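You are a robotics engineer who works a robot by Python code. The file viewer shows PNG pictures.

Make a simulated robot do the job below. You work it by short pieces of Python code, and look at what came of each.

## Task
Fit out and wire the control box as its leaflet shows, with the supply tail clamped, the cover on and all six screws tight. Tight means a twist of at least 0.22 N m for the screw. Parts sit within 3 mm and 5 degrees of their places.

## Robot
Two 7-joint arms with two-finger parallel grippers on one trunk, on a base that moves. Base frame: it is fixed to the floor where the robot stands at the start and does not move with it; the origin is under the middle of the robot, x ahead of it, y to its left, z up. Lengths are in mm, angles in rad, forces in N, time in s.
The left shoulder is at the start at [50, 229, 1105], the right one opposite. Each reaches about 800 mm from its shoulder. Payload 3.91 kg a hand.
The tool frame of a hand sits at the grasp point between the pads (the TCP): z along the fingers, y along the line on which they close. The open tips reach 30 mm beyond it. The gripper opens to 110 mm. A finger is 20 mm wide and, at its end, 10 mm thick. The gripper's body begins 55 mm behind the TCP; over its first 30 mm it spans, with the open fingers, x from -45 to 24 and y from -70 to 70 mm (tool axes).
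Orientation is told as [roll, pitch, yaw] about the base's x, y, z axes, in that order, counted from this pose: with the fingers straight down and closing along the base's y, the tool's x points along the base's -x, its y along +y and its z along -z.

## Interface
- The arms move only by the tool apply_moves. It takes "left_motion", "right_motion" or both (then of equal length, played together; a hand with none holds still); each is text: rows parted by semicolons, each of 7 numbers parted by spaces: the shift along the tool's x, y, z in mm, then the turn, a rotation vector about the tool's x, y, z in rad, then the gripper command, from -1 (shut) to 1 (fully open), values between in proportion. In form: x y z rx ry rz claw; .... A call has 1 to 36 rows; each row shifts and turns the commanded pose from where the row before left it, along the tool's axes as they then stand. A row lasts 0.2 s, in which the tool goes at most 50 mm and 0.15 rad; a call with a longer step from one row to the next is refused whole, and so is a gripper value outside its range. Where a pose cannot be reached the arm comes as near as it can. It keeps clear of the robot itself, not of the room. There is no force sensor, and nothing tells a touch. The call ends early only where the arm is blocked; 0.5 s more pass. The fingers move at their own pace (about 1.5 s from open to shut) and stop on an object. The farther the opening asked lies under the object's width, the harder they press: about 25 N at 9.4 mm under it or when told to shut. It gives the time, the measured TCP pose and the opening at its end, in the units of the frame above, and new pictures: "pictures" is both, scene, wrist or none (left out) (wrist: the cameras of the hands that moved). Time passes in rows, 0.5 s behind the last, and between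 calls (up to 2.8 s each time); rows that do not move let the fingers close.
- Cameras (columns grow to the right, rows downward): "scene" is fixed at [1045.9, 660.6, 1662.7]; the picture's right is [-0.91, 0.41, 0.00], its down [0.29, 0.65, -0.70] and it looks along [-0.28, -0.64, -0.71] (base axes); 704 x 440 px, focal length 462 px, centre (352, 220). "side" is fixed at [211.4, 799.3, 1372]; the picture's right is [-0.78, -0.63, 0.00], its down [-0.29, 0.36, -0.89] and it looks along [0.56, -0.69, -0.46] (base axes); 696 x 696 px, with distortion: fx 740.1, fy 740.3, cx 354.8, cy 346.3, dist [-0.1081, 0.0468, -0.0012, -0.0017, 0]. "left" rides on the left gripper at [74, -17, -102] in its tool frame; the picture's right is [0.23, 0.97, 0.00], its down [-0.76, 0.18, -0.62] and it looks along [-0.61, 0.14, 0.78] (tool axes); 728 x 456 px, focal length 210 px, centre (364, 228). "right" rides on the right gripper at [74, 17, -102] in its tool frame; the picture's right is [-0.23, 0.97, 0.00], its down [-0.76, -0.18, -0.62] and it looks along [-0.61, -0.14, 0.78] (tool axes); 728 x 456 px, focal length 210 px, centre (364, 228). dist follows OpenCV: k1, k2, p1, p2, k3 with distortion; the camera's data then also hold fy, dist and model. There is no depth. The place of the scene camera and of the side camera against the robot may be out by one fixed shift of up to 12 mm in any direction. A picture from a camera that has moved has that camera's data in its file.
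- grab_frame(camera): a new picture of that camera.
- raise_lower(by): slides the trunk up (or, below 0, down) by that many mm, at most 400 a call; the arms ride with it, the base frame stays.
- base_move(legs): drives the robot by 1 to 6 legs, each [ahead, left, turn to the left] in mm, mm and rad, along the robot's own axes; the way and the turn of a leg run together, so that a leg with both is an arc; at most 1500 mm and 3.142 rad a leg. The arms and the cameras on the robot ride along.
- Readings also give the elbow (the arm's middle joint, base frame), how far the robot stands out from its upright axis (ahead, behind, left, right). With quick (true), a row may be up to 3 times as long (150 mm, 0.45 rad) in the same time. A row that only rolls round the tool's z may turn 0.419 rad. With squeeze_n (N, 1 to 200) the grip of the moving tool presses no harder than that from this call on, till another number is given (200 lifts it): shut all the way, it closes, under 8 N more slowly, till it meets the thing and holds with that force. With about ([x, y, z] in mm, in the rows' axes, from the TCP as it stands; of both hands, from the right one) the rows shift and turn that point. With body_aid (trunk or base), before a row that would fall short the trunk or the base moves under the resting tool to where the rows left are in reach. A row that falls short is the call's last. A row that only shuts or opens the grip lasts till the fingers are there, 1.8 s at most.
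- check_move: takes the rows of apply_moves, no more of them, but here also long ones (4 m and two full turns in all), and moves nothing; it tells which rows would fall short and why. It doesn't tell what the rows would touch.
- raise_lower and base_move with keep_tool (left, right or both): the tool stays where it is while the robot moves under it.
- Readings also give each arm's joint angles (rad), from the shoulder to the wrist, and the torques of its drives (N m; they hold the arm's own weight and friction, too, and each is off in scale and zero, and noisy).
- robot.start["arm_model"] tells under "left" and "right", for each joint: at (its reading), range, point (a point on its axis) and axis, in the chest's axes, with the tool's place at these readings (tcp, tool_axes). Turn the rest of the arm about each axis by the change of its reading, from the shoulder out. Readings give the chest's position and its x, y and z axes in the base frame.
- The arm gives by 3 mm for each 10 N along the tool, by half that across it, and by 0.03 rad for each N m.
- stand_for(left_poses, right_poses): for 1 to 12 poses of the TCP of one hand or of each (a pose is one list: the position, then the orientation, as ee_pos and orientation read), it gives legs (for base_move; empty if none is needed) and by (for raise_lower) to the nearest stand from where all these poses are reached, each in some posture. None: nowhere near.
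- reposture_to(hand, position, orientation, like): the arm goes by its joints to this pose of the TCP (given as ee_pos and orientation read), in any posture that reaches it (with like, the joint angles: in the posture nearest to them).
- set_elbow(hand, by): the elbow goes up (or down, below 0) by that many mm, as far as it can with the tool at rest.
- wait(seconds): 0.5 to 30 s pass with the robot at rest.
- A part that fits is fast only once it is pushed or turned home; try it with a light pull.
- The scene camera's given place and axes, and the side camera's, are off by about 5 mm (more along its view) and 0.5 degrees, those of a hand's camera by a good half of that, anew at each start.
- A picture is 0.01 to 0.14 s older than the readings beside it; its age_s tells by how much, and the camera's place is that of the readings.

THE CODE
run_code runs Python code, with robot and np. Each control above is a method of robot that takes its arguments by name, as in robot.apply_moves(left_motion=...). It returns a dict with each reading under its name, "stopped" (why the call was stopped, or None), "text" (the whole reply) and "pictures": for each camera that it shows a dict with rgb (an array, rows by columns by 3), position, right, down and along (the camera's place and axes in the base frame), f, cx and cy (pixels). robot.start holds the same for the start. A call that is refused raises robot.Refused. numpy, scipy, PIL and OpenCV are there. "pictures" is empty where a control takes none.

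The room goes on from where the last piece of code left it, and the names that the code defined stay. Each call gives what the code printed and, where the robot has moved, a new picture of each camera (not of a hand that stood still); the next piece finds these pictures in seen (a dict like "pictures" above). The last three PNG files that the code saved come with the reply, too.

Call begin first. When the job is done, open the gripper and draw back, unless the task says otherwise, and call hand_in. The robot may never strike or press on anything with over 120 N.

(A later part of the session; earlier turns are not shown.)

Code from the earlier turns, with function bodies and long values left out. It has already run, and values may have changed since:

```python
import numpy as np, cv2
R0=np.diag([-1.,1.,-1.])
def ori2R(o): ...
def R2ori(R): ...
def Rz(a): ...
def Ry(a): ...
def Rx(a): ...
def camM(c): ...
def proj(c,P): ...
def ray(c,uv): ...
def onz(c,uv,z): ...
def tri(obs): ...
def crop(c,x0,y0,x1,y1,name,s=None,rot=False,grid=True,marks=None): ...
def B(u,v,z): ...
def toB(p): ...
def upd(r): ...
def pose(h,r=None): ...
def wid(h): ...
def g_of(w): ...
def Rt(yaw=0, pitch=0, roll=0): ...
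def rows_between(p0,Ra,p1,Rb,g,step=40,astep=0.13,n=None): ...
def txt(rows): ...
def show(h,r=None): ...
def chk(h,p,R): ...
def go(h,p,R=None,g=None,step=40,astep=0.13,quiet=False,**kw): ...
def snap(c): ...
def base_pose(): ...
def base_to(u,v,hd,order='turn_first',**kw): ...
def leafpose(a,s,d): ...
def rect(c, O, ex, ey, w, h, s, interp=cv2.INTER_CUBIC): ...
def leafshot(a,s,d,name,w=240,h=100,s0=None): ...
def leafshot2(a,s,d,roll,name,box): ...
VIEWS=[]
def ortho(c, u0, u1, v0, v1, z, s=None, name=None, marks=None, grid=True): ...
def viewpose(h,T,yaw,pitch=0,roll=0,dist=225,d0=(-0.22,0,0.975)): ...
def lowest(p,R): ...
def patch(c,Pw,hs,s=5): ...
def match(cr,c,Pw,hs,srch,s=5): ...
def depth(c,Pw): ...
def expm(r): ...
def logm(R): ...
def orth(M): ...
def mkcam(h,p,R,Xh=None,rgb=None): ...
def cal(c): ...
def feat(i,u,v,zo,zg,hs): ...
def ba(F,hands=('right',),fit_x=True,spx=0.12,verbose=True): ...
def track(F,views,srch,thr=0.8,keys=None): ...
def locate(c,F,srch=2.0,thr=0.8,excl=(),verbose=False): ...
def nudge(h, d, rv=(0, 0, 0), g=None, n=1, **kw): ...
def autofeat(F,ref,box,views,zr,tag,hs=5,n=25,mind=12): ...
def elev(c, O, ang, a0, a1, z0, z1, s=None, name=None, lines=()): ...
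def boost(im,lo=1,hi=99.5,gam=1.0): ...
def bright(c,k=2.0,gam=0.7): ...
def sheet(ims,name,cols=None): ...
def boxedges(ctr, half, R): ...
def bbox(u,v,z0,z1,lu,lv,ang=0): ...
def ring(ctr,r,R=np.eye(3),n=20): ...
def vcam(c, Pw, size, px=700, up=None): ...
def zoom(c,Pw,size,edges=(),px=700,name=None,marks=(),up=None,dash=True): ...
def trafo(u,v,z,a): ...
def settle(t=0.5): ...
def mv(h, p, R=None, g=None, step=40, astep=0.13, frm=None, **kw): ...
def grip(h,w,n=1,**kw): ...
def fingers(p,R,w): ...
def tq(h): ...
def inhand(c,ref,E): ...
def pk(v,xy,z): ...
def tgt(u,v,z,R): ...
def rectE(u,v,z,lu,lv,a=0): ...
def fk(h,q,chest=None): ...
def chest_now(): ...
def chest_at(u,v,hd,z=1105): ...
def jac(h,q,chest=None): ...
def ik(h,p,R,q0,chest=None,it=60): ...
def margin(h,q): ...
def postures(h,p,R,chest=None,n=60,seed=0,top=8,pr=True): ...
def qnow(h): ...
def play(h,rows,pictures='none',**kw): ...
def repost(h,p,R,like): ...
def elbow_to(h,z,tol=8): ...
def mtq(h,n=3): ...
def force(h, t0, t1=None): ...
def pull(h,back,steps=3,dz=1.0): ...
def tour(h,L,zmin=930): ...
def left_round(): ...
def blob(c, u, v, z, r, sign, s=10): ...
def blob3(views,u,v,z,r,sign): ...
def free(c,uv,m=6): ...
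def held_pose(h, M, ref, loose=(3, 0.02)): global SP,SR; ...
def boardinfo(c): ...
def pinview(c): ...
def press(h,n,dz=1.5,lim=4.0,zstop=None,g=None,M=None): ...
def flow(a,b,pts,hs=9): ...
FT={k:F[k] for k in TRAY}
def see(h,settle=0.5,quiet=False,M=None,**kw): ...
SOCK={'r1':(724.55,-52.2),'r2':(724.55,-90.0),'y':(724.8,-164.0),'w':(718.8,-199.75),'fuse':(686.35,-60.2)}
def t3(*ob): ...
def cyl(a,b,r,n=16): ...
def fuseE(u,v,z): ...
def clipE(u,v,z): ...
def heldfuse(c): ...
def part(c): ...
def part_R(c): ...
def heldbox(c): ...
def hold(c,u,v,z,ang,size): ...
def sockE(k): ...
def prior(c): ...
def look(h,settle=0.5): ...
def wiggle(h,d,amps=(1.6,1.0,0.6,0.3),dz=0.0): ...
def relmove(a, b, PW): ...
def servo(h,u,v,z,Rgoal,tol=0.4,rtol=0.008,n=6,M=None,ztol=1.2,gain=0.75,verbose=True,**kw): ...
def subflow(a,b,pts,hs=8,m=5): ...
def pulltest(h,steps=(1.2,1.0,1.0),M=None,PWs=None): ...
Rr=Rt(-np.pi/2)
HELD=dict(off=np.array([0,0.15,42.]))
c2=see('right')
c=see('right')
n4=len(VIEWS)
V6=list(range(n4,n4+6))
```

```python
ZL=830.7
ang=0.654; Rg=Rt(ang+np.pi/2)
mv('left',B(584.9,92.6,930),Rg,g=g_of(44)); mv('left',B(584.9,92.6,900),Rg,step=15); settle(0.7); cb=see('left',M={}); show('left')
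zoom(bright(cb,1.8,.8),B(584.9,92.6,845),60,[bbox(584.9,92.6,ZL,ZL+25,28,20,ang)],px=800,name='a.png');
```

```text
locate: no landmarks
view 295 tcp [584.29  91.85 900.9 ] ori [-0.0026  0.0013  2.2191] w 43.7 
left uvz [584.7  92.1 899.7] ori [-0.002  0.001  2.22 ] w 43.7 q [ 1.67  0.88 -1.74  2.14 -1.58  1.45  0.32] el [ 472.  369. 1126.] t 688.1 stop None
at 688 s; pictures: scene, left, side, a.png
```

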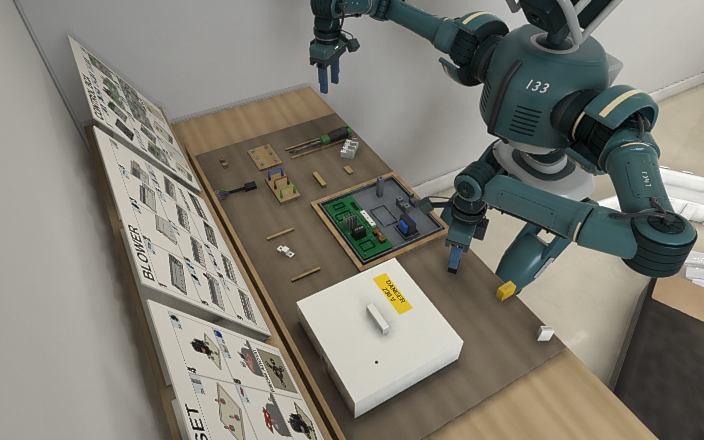

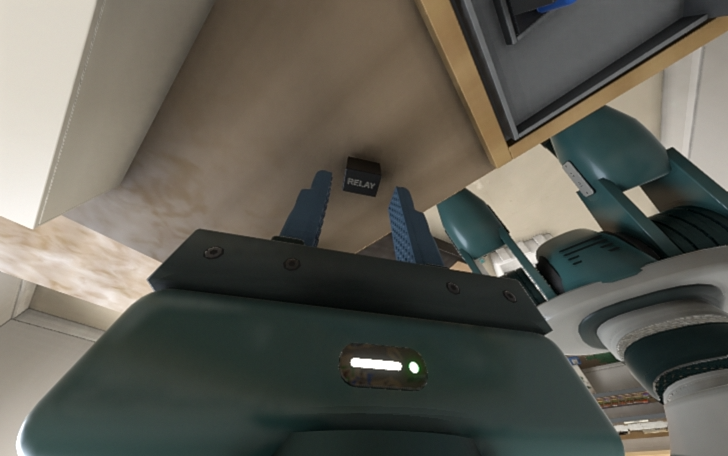

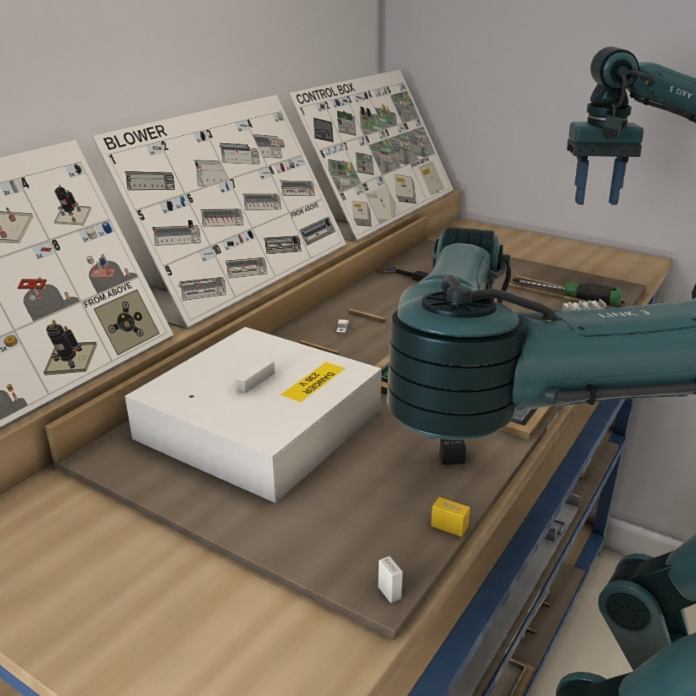

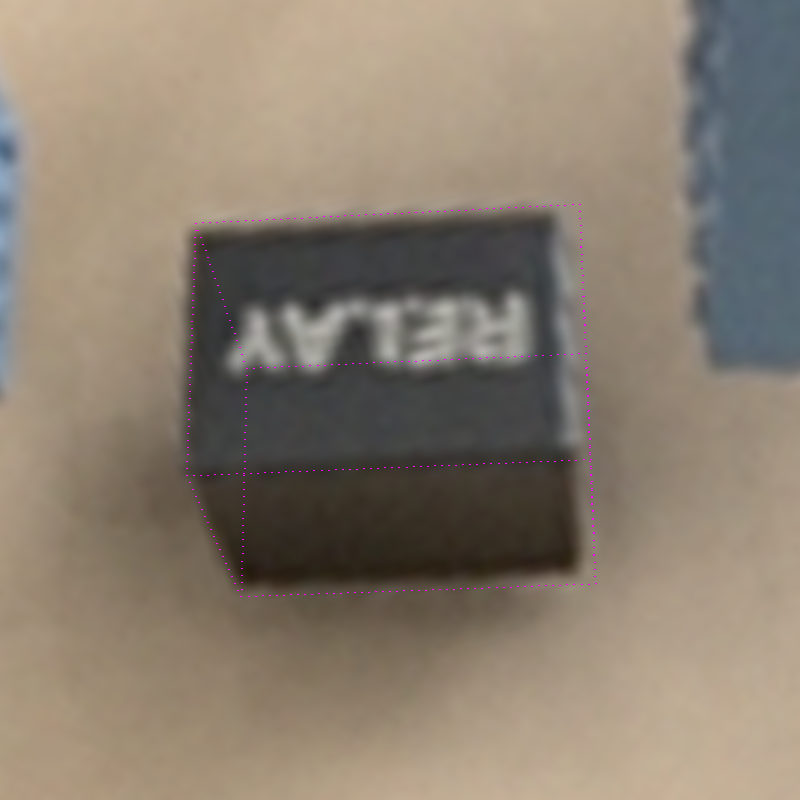

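```python
def toolview(c,zt,x0,x1,y0,y1,s=14):
    # the plane z=zt of the tool frame; x grows downward, +y to the left
    c0=mkcam(c['hand'],np.zeros(3),np.eye(3),rgb=c['rgb'])
    im=rect(c0,np.array([x0,y1,zt]),np.array([0,-1.,0]),np.array([1.,0,0]),y1-y0,x1-x0,s).copy()
    for y in range(int(-(-y0//5)*5),int(y1)+1,5):
        cv2.putText(im,str(y),(int((y1-y)*s)-8,12),0,0.38,(255,255,0),1)
        for x in range(int(-(-x0//5)*5),int(x1)+1,5): cv2.circle(im,(int((y1-y)*s),int((x-x0)*s)),1,(255,255,0),-1)
    for x in range(int(-(-x0//5)*5),int(x1)+1,5): cv2.putText(im,str(x),(2,int((x-x0)*s)+4),0,0.38,(255,255,0),1)
    return im
mv('left',B(584.7,92.6,870.2),Rg,frm=cb,step=10); c1=see('left',M={})
print('w',grip('left',0)); c2=see('left',M={})
zb=(c1['tcp'][2]+c2['tcp'][2])/2-ZL; print('bottom at tool z',zb)
cc=bright(c2,2.2,.7)
sheet([toolview(cc,zb-25,-17,22,-22,22),toolview(cc,zb,-17,22,-22,22)],'a.png')
```

```text
locate: no landmarks
view 296 tcp [585.67  92.39 871.32] ori [-0.0038  0.0006  2.2284] w 43.7 
w 27.0
   locate: no landmarks
view 297 tcp [585.71  92.34 871.28] ori [-0.0038  0.0017  2.2285] w 27.0 
bottom at tool z 40.595145505906316
at 691 s; pictures: scene, left, side, a.png
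```

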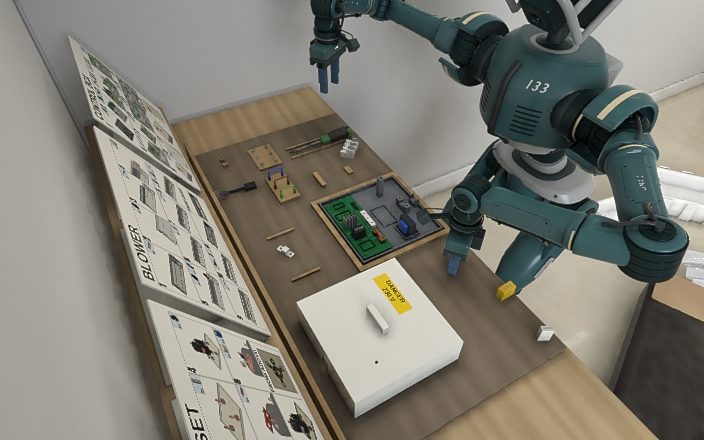

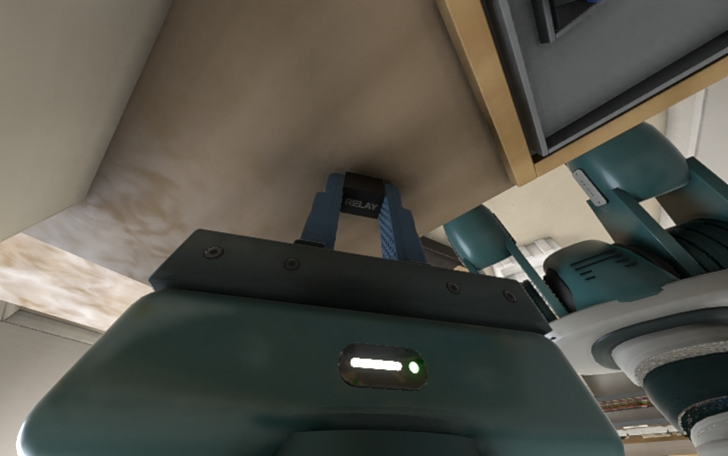

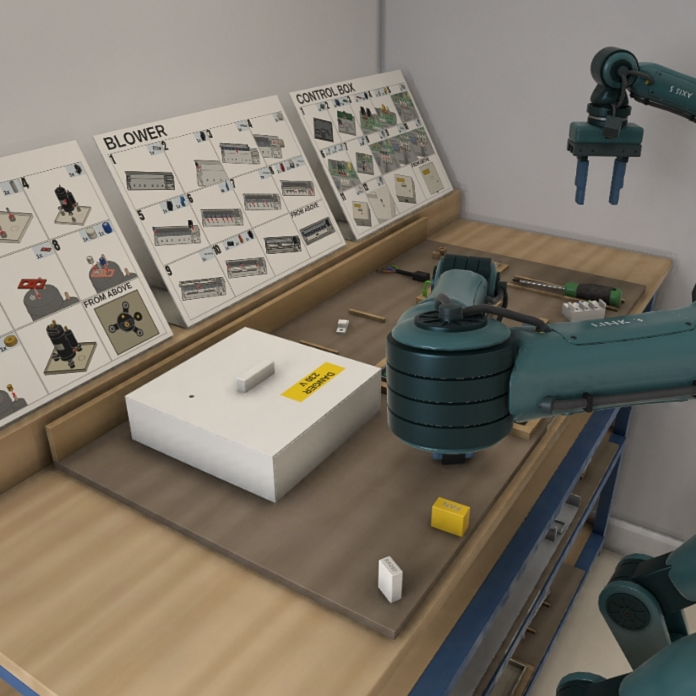

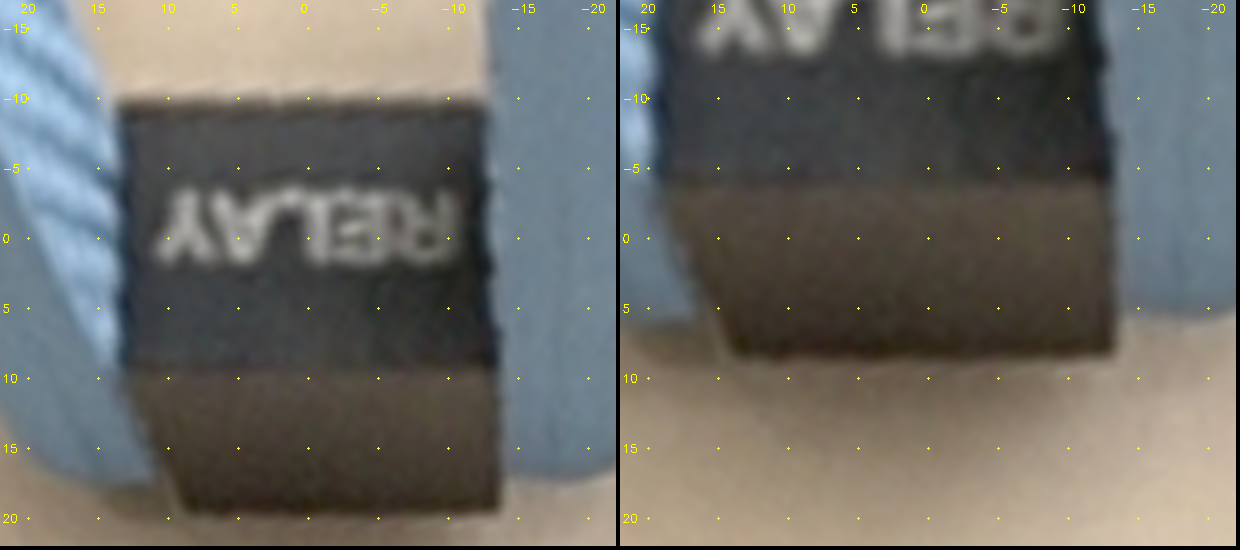

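```python
def hold_t(x,y,z,size,yaw=0):
    HELD.clear(); HELD.update(off=np.array([x,y,z],float),Rp=R0.T@Rz(np.pi/2+yaw),size=size)
hold_t(-0.1,0.2,40.2,(28,20,25))
for k in ('p_d7','p_d10','p_d9','p_d6'): FT[k]['dead']=True
nudge('left',(0,0,20),n=3); nudge('left',(0,0,65),n=2)
Rg=Rt(np.pi/2); u,v=SOCK['r1']
mv('left',tgt(u,v,915,Rg),Rg); mv('left',tgt(u,v,885,Rg),Rg,step=15); show('left')
c=servo('left',u,v,858,Rg,tol=0.7,n=3); c=servo('left',u,v,849,Rg,tol=0.35)
zoom(bright(c,1.8,.8),B(u,v,852),60,[sockE('r1'),heldbox(c)],px=900,name='a.png');
```

```text
left uvz [725.8 -53.8 925.2] ori [ 0.003 -0.002  1.568] w 26.8 q [ 1.65  0.25 -1.67  1.33 -1.48  1.52 -0.51] el [ 562.  200. 1130.] t 696.2 stop None
  servo it 2 err [ 0.02  0.2  -0.48] [-0.001  -0.0025  0.0027] lm 10/10 med 0.06 dev [-1.46  0.66  0.55]
  servo it 2 err [0.16 0.24 0.63] [-0.0018 -0.002   0.0028] lm 8/8 med 0.06 dev [ 0.05  0.68 -0.18]
at 703 s; pictures: scene, left, side, a.png
```

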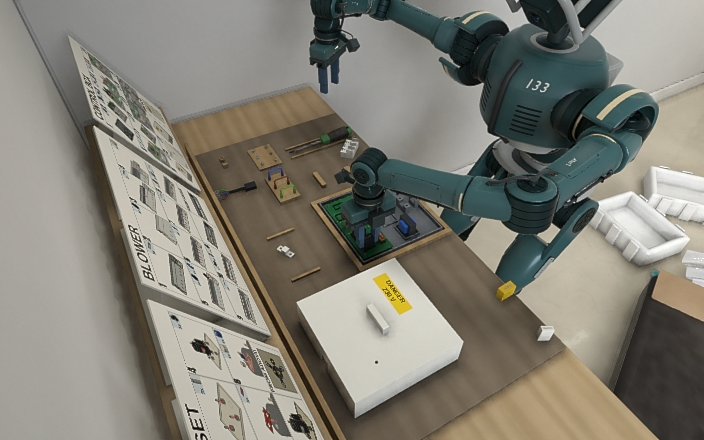

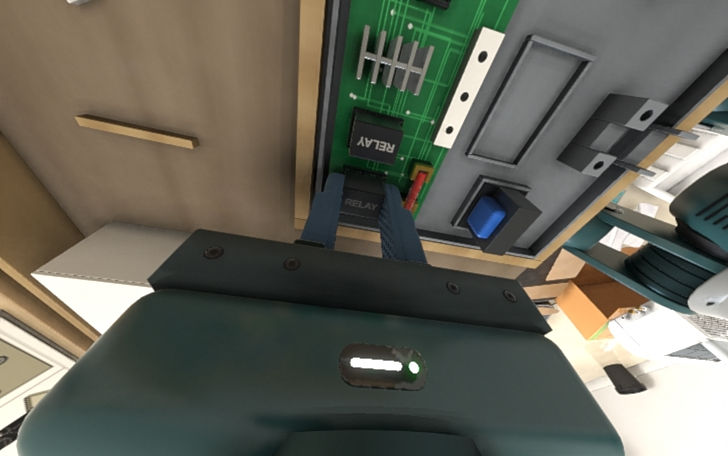

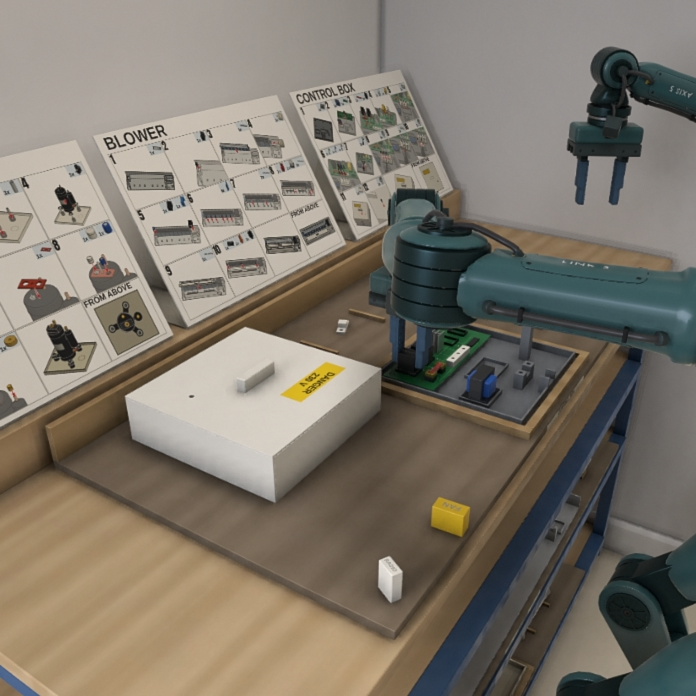

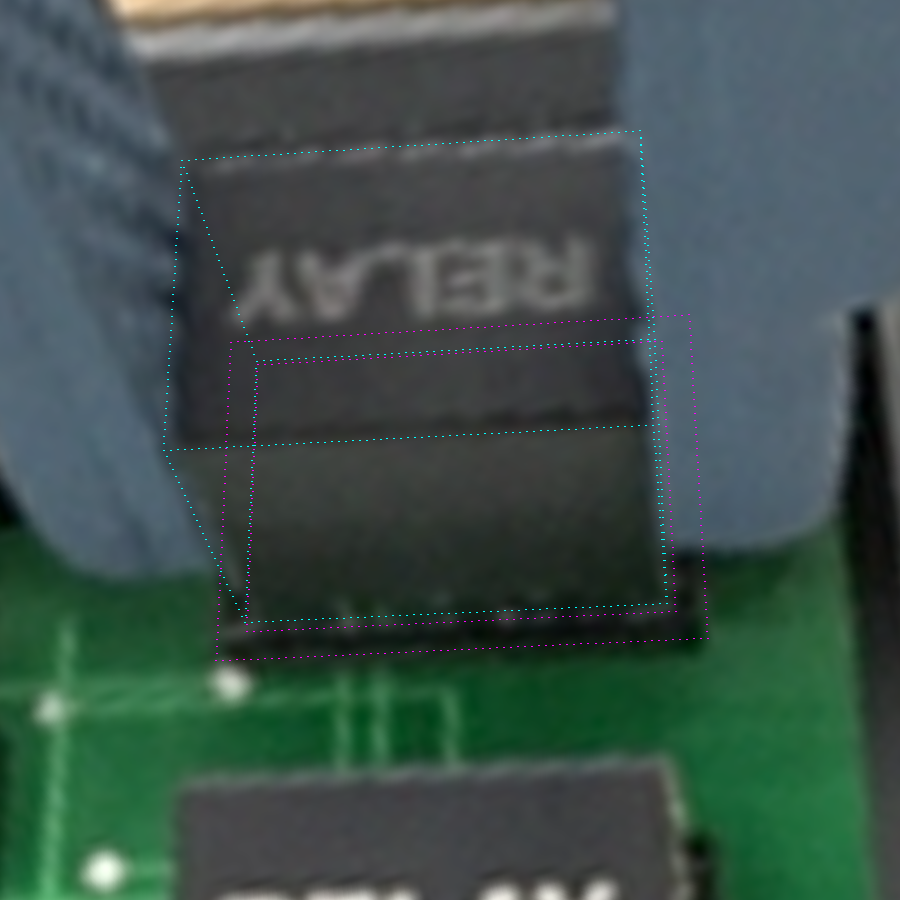

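```python
import inspect
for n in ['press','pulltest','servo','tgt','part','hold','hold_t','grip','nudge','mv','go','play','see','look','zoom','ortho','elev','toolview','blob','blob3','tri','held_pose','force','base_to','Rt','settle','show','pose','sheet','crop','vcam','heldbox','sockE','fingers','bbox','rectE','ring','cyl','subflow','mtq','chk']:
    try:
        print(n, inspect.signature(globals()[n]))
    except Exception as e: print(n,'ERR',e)
import glob
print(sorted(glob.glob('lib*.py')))
show('left'); print(HELD)
```

```text
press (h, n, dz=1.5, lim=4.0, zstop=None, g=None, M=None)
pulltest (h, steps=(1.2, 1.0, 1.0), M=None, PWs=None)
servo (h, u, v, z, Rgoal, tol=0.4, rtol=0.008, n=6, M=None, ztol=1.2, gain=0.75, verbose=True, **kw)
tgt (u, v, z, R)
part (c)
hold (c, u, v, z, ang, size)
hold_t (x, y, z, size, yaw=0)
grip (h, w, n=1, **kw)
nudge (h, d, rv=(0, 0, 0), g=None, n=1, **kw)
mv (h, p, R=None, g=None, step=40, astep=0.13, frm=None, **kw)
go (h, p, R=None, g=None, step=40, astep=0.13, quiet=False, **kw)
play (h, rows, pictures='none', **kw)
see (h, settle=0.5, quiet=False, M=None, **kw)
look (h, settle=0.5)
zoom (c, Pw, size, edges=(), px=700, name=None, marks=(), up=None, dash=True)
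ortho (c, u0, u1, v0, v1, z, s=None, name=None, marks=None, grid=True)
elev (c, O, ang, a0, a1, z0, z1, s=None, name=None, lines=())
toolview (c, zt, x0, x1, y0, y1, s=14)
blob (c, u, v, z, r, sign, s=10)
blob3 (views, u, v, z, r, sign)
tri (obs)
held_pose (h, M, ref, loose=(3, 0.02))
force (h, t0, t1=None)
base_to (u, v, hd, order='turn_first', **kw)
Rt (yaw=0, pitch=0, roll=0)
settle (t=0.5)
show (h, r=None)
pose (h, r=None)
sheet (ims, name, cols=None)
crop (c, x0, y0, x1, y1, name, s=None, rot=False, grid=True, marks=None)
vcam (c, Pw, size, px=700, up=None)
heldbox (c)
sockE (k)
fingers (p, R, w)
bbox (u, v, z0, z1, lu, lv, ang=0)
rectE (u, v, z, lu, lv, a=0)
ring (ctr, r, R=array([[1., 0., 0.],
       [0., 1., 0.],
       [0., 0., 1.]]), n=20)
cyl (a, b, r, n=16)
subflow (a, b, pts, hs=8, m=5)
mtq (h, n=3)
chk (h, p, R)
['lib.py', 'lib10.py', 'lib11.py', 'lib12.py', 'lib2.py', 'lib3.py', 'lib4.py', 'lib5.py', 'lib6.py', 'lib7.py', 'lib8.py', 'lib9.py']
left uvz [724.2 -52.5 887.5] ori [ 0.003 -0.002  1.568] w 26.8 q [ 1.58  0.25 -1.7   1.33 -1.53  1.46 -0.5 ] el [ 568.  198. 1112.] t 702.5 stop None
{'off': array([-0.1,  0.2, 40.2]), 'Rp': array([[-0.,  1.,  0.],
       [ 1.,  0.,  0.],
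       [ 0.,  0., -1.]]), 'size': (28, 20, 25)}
at 703 s; pictures: none, as the robot has not moved
```

```python
c=see('left'); print(part(c))
zoom(c,B(724.55,-52.2,850),70,[heldbox(c),sockE('r1')],name='a.png')
c=press('left',12,dz=1.2,lim=5)
zoom(c,B(724.55,-52.2,850),70,[heldbox(c),sockE('r1')],name='b.png')
```

```text
view 305 tcp [724.67 -52.62 888.56] ori [ 0.002  -0.0017  1.568 ] w 26.8 lm 8/8 med 0.06 dev [ 0.05  0.68 -0.19]
[724.39140143 -52.44567244 848.36085273]
cmd -1.2 lag 0.0 part [724.34 -52.44 847.18] ori [ 0.002 -0.001  1.569] F [ 1.9 -1.1 -1.9] w 26.8
cmd -2.4 lag 0.2 part [724.87 -51.69 846.18] ori [0.002 0.    1.569] F [ 2.5 -2.2 -1.6] w 26.8
cmd -3.6 lag -0.0 part [724.84 -52.04 844.72] ori [ 0.003 -0.     1.568] F [ 1.7 -2.2 -0.6] w 26.8
cmd -4.8 lag 0.1 part [724.84 -52.05 843.67] ori [0.002 0.    1.568] F [ 2.  -0.5  0.2] w 26.8
cmd -6.0 lag 0.6 part [724.48 -52.37 842.96] ori [-0.001  0.001  1.568] F [-2.1  0.   0.3] w 26.8
cmd -7.2 lag 1.8 part [724.46 -52.37 842.99] ori [-0.001  0.     1.568] F [ 1.3 -0.9  1.5] w 26.8
cmd -8.4 lag 3.0 part [724.47 -52.37 843.  ] ori [-0.002  0.     1.568] F [-0.3 -0.   5.8] w 26.8
cmd -9.6 lag 4.2 part [724.47 -52.37 842.98] ori [-0.002  0.     1.568] F [ 1.3 -0.9  6.9] w 26.8
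cmd -10.8 lag 5.3 part [724.48 -52.37 842.85] ori [-0.     0.003  1.568] F [-2.3 -0.1  9.5] w 26.8
at 713 s; pictures: scene, left, side, a.png, b.png
```

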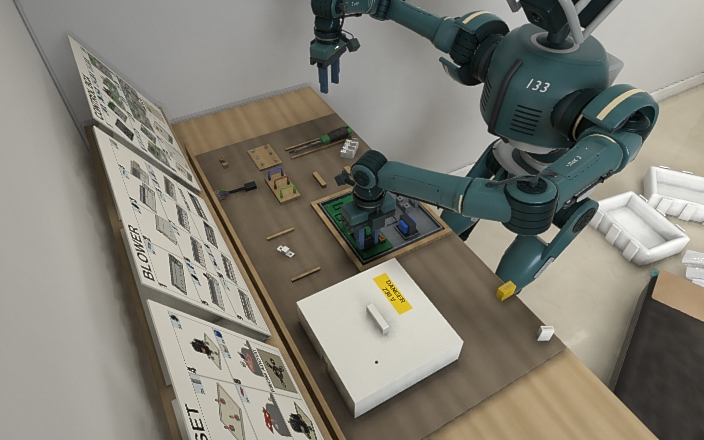

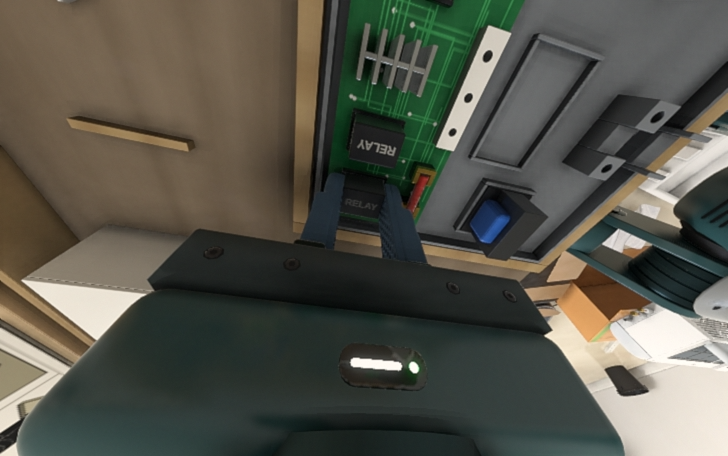

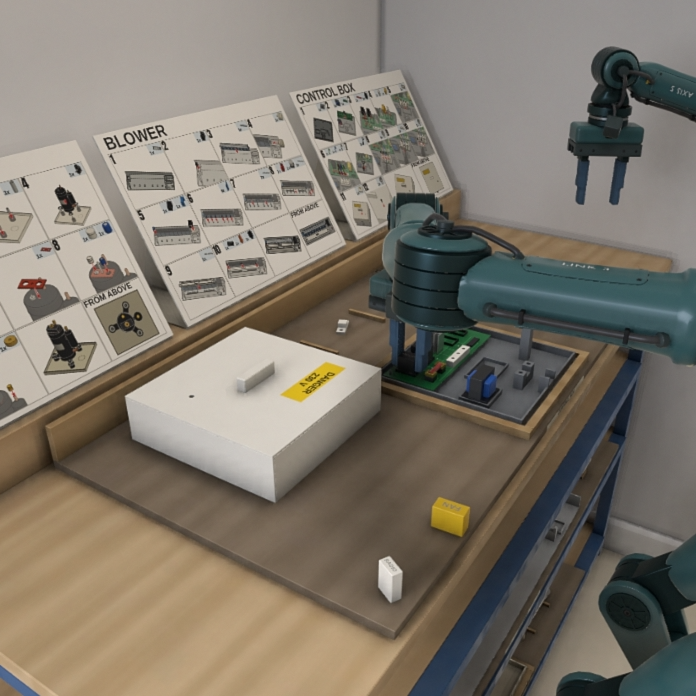

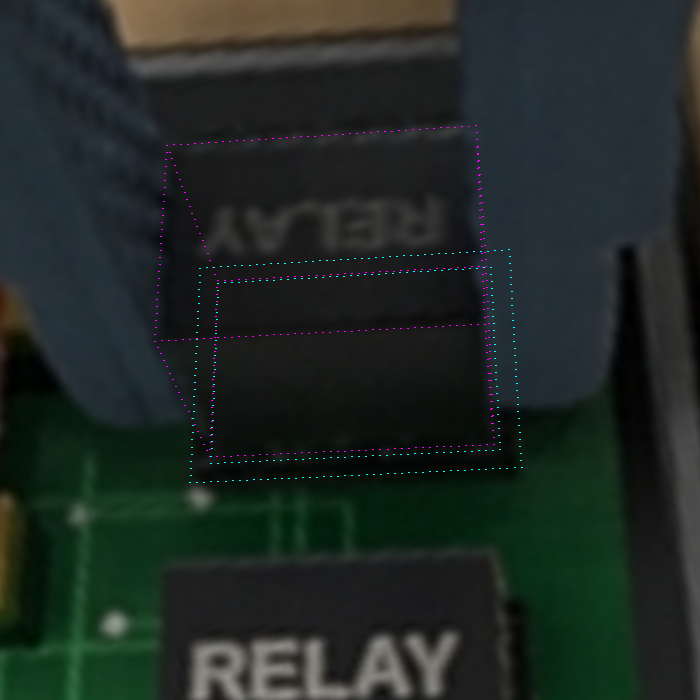

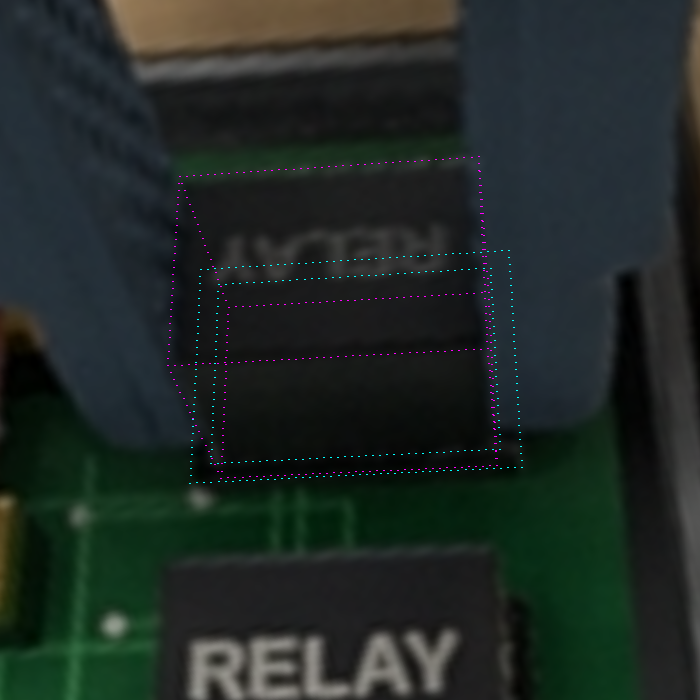

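```python
nudge('left',(0,0,5.0)); c=see('left'); print(part(c))
grip('left',38); settle(1.0); c=see('left')
print(grip('left',0)); c=see('left')
ok=pulltest('left',(1.2,1,1,.8)); print(ok)
```

```text
view 316 tcp [724.67 -52.41 883.11] ori [0.     0.0015 1.5683] w 26.8 lm 8/8 med 0.07 dev [-0.25 -0.2   0.59]
[724.47053827 -52.37382586 842.91285613]
view 317 tcp [725.57 -52.98 883.23] ori [-0.0002  0.0006  1.5679] w 38.0 lm 8/8 med 0.08 dev [-0.91  0.05  0.17]
27.2
view 318 tcp [725.11 -53.01 883.36] ori [-0.0002  0.0005  1.5679] w 27.2 lm 8/8 med 0.08 dev [-0.96  0.07  0.2 ]
  pull 1.2 rise vs tray 1.01 rise read 0.78 bench px [1. 3.] Fz -0.8 lm 8/8 med 0.07 dev [-0.7   0.61  0.38]
  pull 2.2 rise vs tray 0.95 rise read 0.68 bench px [0.9 2.8] Fz -1.1 lm 8/8 med 0.07 dev [-0.71  0.58  0.42]
  pull 3.2 rise vs tray 2.67 rise read 1.62 bench px [2.9 2.4] Fz -0.8 lm 8/8 med 0.08 dev [-0.17 -0.05  1.2 ]
False
at 726 s; pictures: scene, side
```

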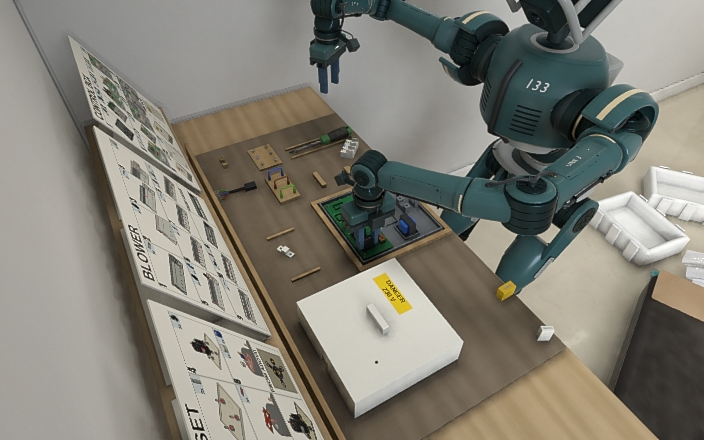

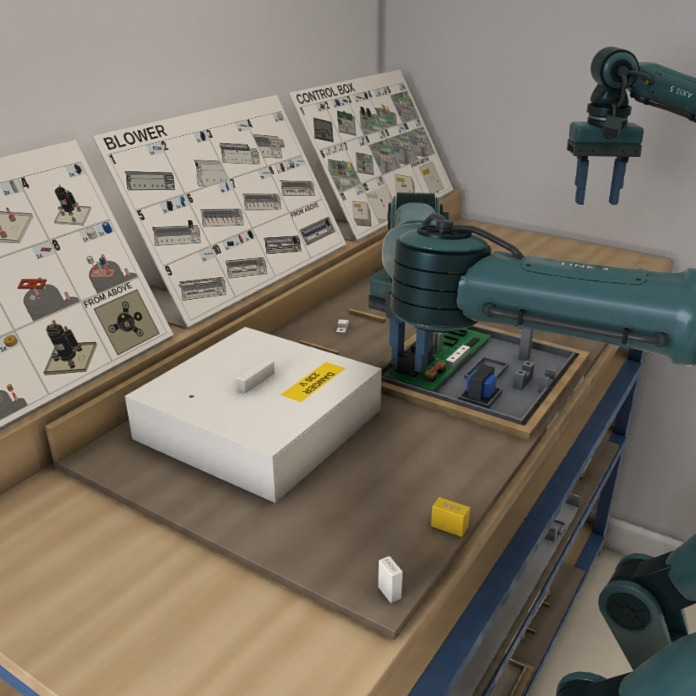

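```python
nudge('left',(0,0,-4.0)); c=see('left')
grip('left',38); c=see('left')
mv('left',B(724.55,-52.3,905),Rg,frm=c); grip('left',0); c=see('left')
HELD_relay=dict(HELD)
HELD.clear(); HELD.update(off=np.array([0,0,30.]),Rp=np.diag([1,-1,-1.]),size=(20,20,1))
mv('left',B(724.55,-52.3,899.5),Rg,frm=c); c=see('left'); print(part(c))
zoom(c,B(724.55,-52.2,860),70,[bbox(724.55,-52.2,843,868,28,20),sockE('r1')],name='a.png')
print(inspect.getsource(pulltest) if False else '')
```

```text
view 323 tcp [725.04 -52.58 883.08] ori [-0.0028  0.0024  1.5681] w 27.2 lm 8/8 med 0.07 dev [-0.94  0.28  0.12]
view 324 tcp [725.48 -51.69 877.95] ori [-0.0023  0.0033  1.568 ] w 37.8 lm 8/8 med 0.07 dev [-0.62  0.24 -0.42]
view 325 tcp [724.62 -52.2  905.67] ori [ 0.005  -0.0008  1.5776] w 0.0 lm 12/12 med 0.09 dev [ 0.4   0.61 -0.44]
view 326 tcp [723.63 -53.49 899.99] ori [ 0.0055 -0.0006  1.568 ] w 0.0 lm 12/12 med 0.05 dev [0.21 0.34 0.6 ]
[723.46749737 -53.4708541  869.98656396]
at 732 s; pictures: scene, left, side, a.png
```

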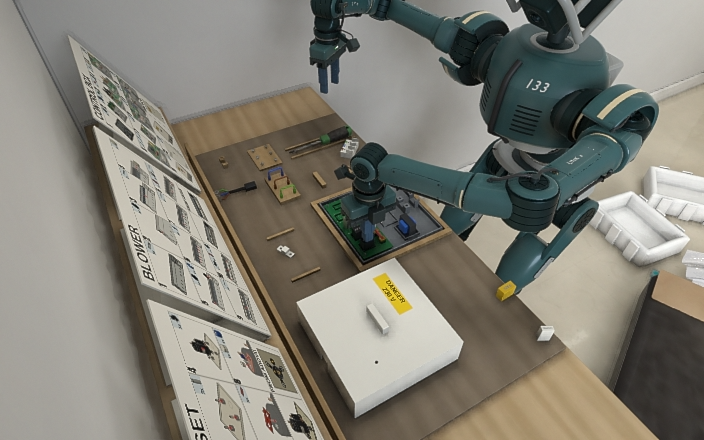

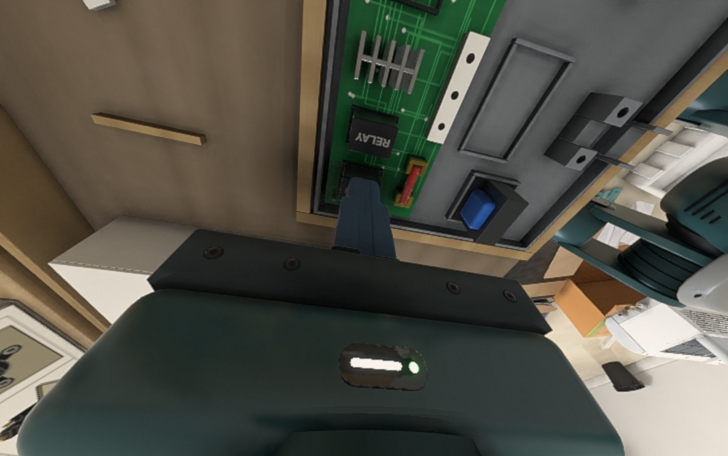

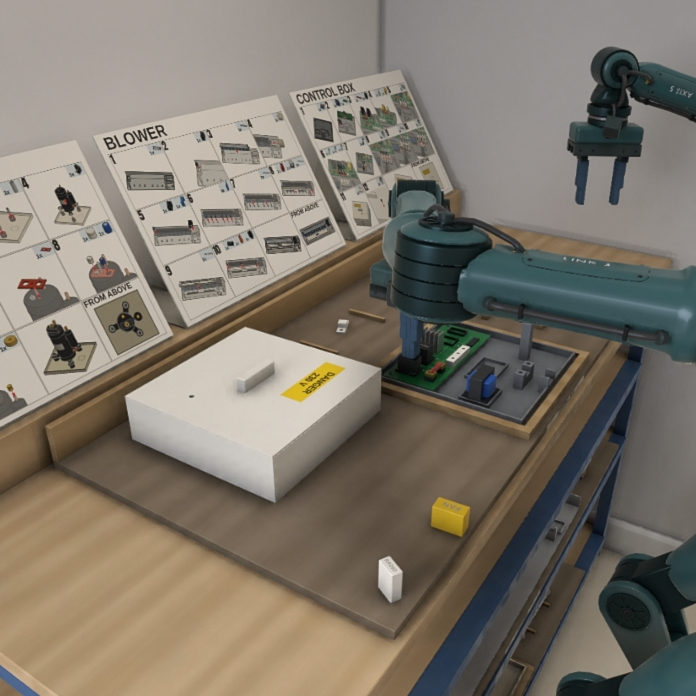

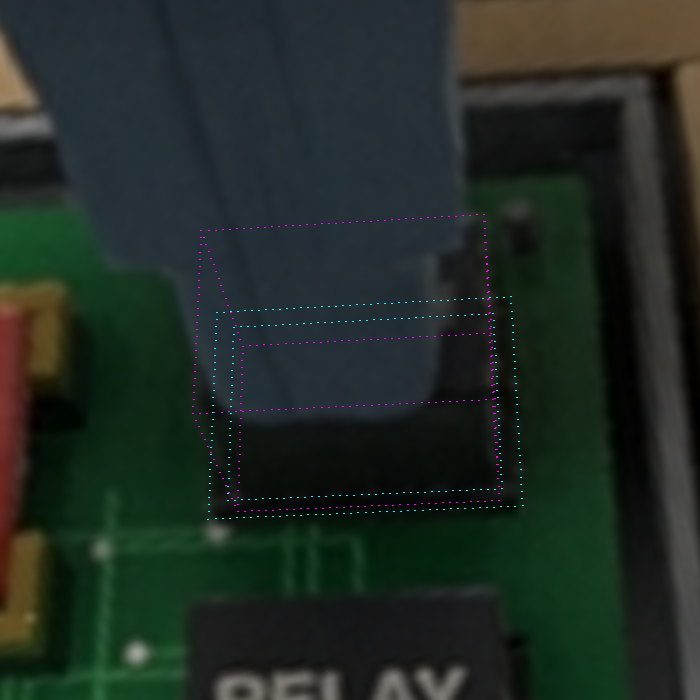

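```python
nudge('left',(0.9,1.0,0))
c=press('left',14,dz=2.0,lim=15)
settle(1.0)
nudge('left',(0,0,22)); c=see('left')
```

```text
cmd -2.0 lag 1.8 part [724.11 -52.5  869.91] ori [0.001 0.001 1.568] F [-2.5  1.7  4.8] w 0.0
cmd -4.0 lag 3.9 part [724.11 -52.54 869.96] ori [-0.001 -0.     1.568] F [0.7 2.7 7.1] w 0.0
cmd -6.0 lag 5.8 part [724.13 -52.48 869.92] ori [-0.001  0.001  1.567] F [-1.7  2.5 11.9] w 0.0
cmd -8.0 lag 7.8 part [724.12 -52.49 869.9 ] ori [-0.003  0.001  1.568] F [-2.7  3.1 17.4] w 0.0
cmd -10.0 lag 9.8 part [724.12 -52.47 869.89] ori [-0.003  0.002  1.568] F [-3.   2.7 19. ] w 0.0
cmd -12.0 lag 11.8 part [724.12 -52.48 869.84] ori [-0.004  0.002  1.568] F [-2.7  2.5 22.1] w 0.0
cmd -14.0 lag 13.8 part [724.12 -52.49 869.84] ori [-0.004  0.002  1.568] F [-3.1  4.2 25.6] w 0.0
cmd -16.0 lag 15.8 part [724.11 -52.49 869.83] ori [-0.005  0.002  1.568] F [-4.5  4.9 29.7] w 0.0
view 336 tcp [724.38 -52.06 904.91] ori [-0.0006 -0.0023  1.5664] w 0.0 lm 12/12 med 0.10 dev [-0.82  0.07  1.31]
at 743 s; pictures: scene, left, side
```

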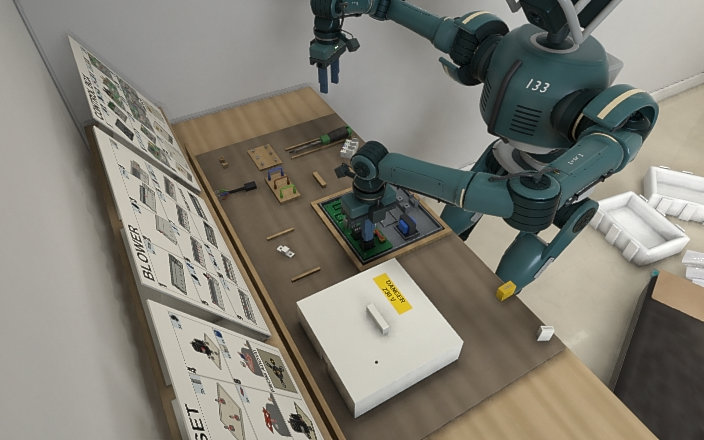

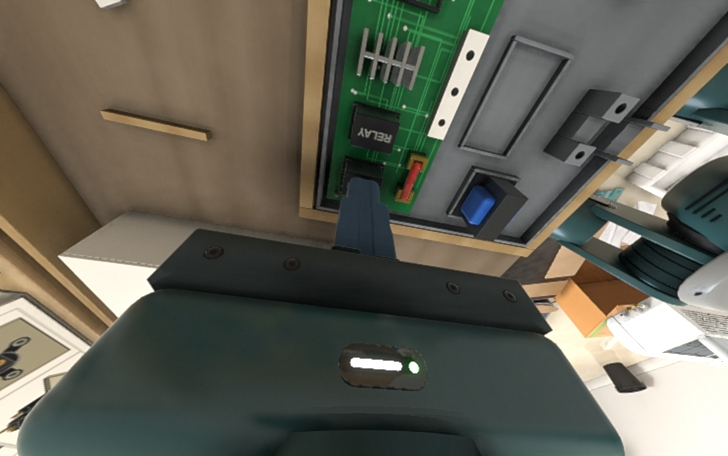

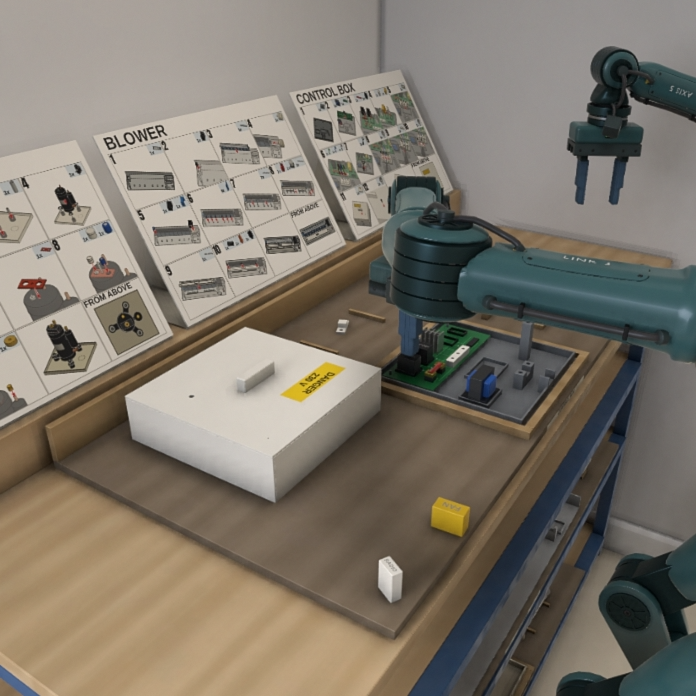

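```python
grip('left',38); c=see('left')
mv('left',B(724.55,-52.3,884),Rg,frm=c); c=see('left')
print(grip('left',0)); c=see('left')
HELD.clear(); HELD.update(HELD_relay)
ok=pulltest('left',(1.2,1,1,.8)); print(ok); c=see('left')
```

```text
view 337 tcp [724.4  -52.03 905.21] ori [-0.0013 -0.002   1.5663] w 37.9 lm 10/10 med 0.12 dev [-0.91  0.06  1.41]
view 338 tcp [724.06 -52.8  883.24] ori [-0.0014 -0.002   1.5672] w 37.9 lm 8/8 med 0.05 dev [-0.86  0.12  0.65]
27.1
view 339 tcp [724.47 -52.71 883.31] ori [-0.0011 -0.0015  1.5663] w 27.1 lm 8/8 med 0.12 dev [-0.46  0.17  0.62]
  pull 1.2 rise vs tray 1.61 rise read 2.03 bench px [0.9 2.7] Fz 0.7 lm 7/8 med 0.08 dev [-1.28  0.38  0.22]
False
view 342 tcp [724.58 -52.73 884.22] ori [-0.0021 -0.0015  1.5667] w 27.1 lm 7/8 med 0.10 dev [-0.65  0.51 -0.54]
at 752 s; pictures: scene, left, side
```

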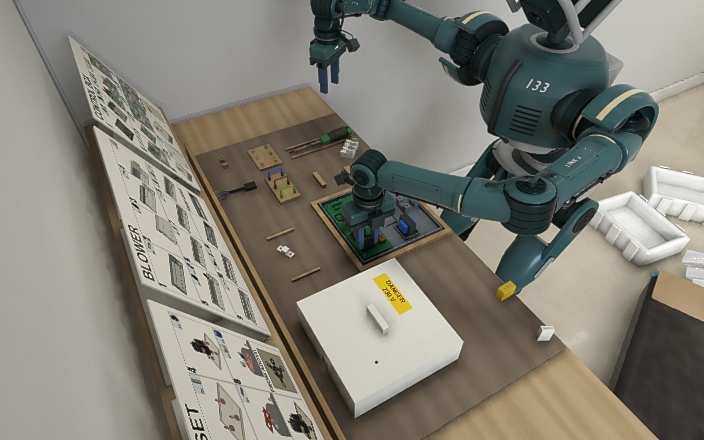

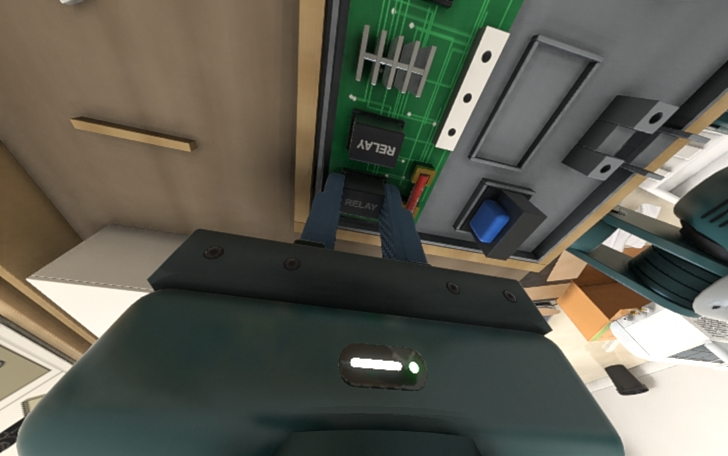

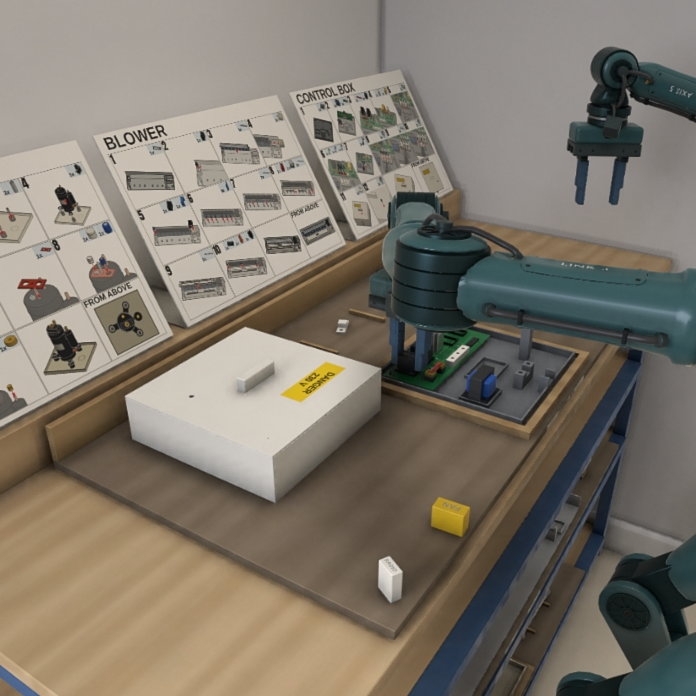

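```python
nudge('left',(0,0,-2.0)); c=see('left')
grip('left',38); c=see('left')
mv('left',B(724.55,-52.3,906),Rg,frm=c); c=see('left')
mv('left',B(724.55,-90,906),Rg,frm=c); c=see('left')
zoom(c,B(724.55,-90,860),90,[bbox(724.55,-90,843,868,28,20),sockE('r2'),fingers(B(724.55,-90,884),Rg,38)],name='a.png')
mv('left',B(724.55,-90,885),Rg,frm=c); c=see('left')
print(grip('left',0)); c=see('left')
ok=pulltest('left',(1.2,1,1,.8)); print(ok); c=see('left')
```

```text
locate: no landmarks
view 343 tcp [726.81 -53.37 882.46] ori [-0.0005 -0.0027  1.5682] w 27.1 
view 344 tcp [724.86 -52.93 881.79] ori [-0.0005 -0.0025  1.5677] w 38.0 lm 8/8 med 0.14 dev [-0.43 -0.61  0.4 ]
view 345 tcp [723.83 -52.79 906.43] ori [ 0.0007 -0.0014  1.5769] w 38.0 lm 10/10 med 0.08 dev [-0.68 -0.36  0.58]
view 346 tcp [724.18 -89.97 903.96] ori [0.0037 0.0043 1.5675] w 38.0 lm 13/13 med 0.07 dev [-0.39  0.05 -0.08]
view 347 tcp [724.56 -89.8  885.81] ori [ 0.0001 -0.0053  1.5667] w 38.0 lm 8/9 med 0.10 dev [-0.61  0.8  -0.22]
27.3
view 348 tcp [724.34 -89.5  885.67] ori [-0.0085  0.0015  1.5673] w 27.3 lm 9/9 med 0.09 dev [-1.2   0.2   0.33]
  pull 1.2 rise vs tray 1.78 rise read 1.65 bench px [2.9 1.1] Fz -0.1 lm 9/9 med 0.10 dev [-0.71 -0.15  0.48]
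False
view 351 tcp [725.16 -89.29 885.65] ori [-0.0036  0.0016  1.5665] w 27.3 lm 8/9 med 0.06 dev [ 0.11 -0.17 -0.57]
at 764 s; pictures: scene, left, side, a.png
```

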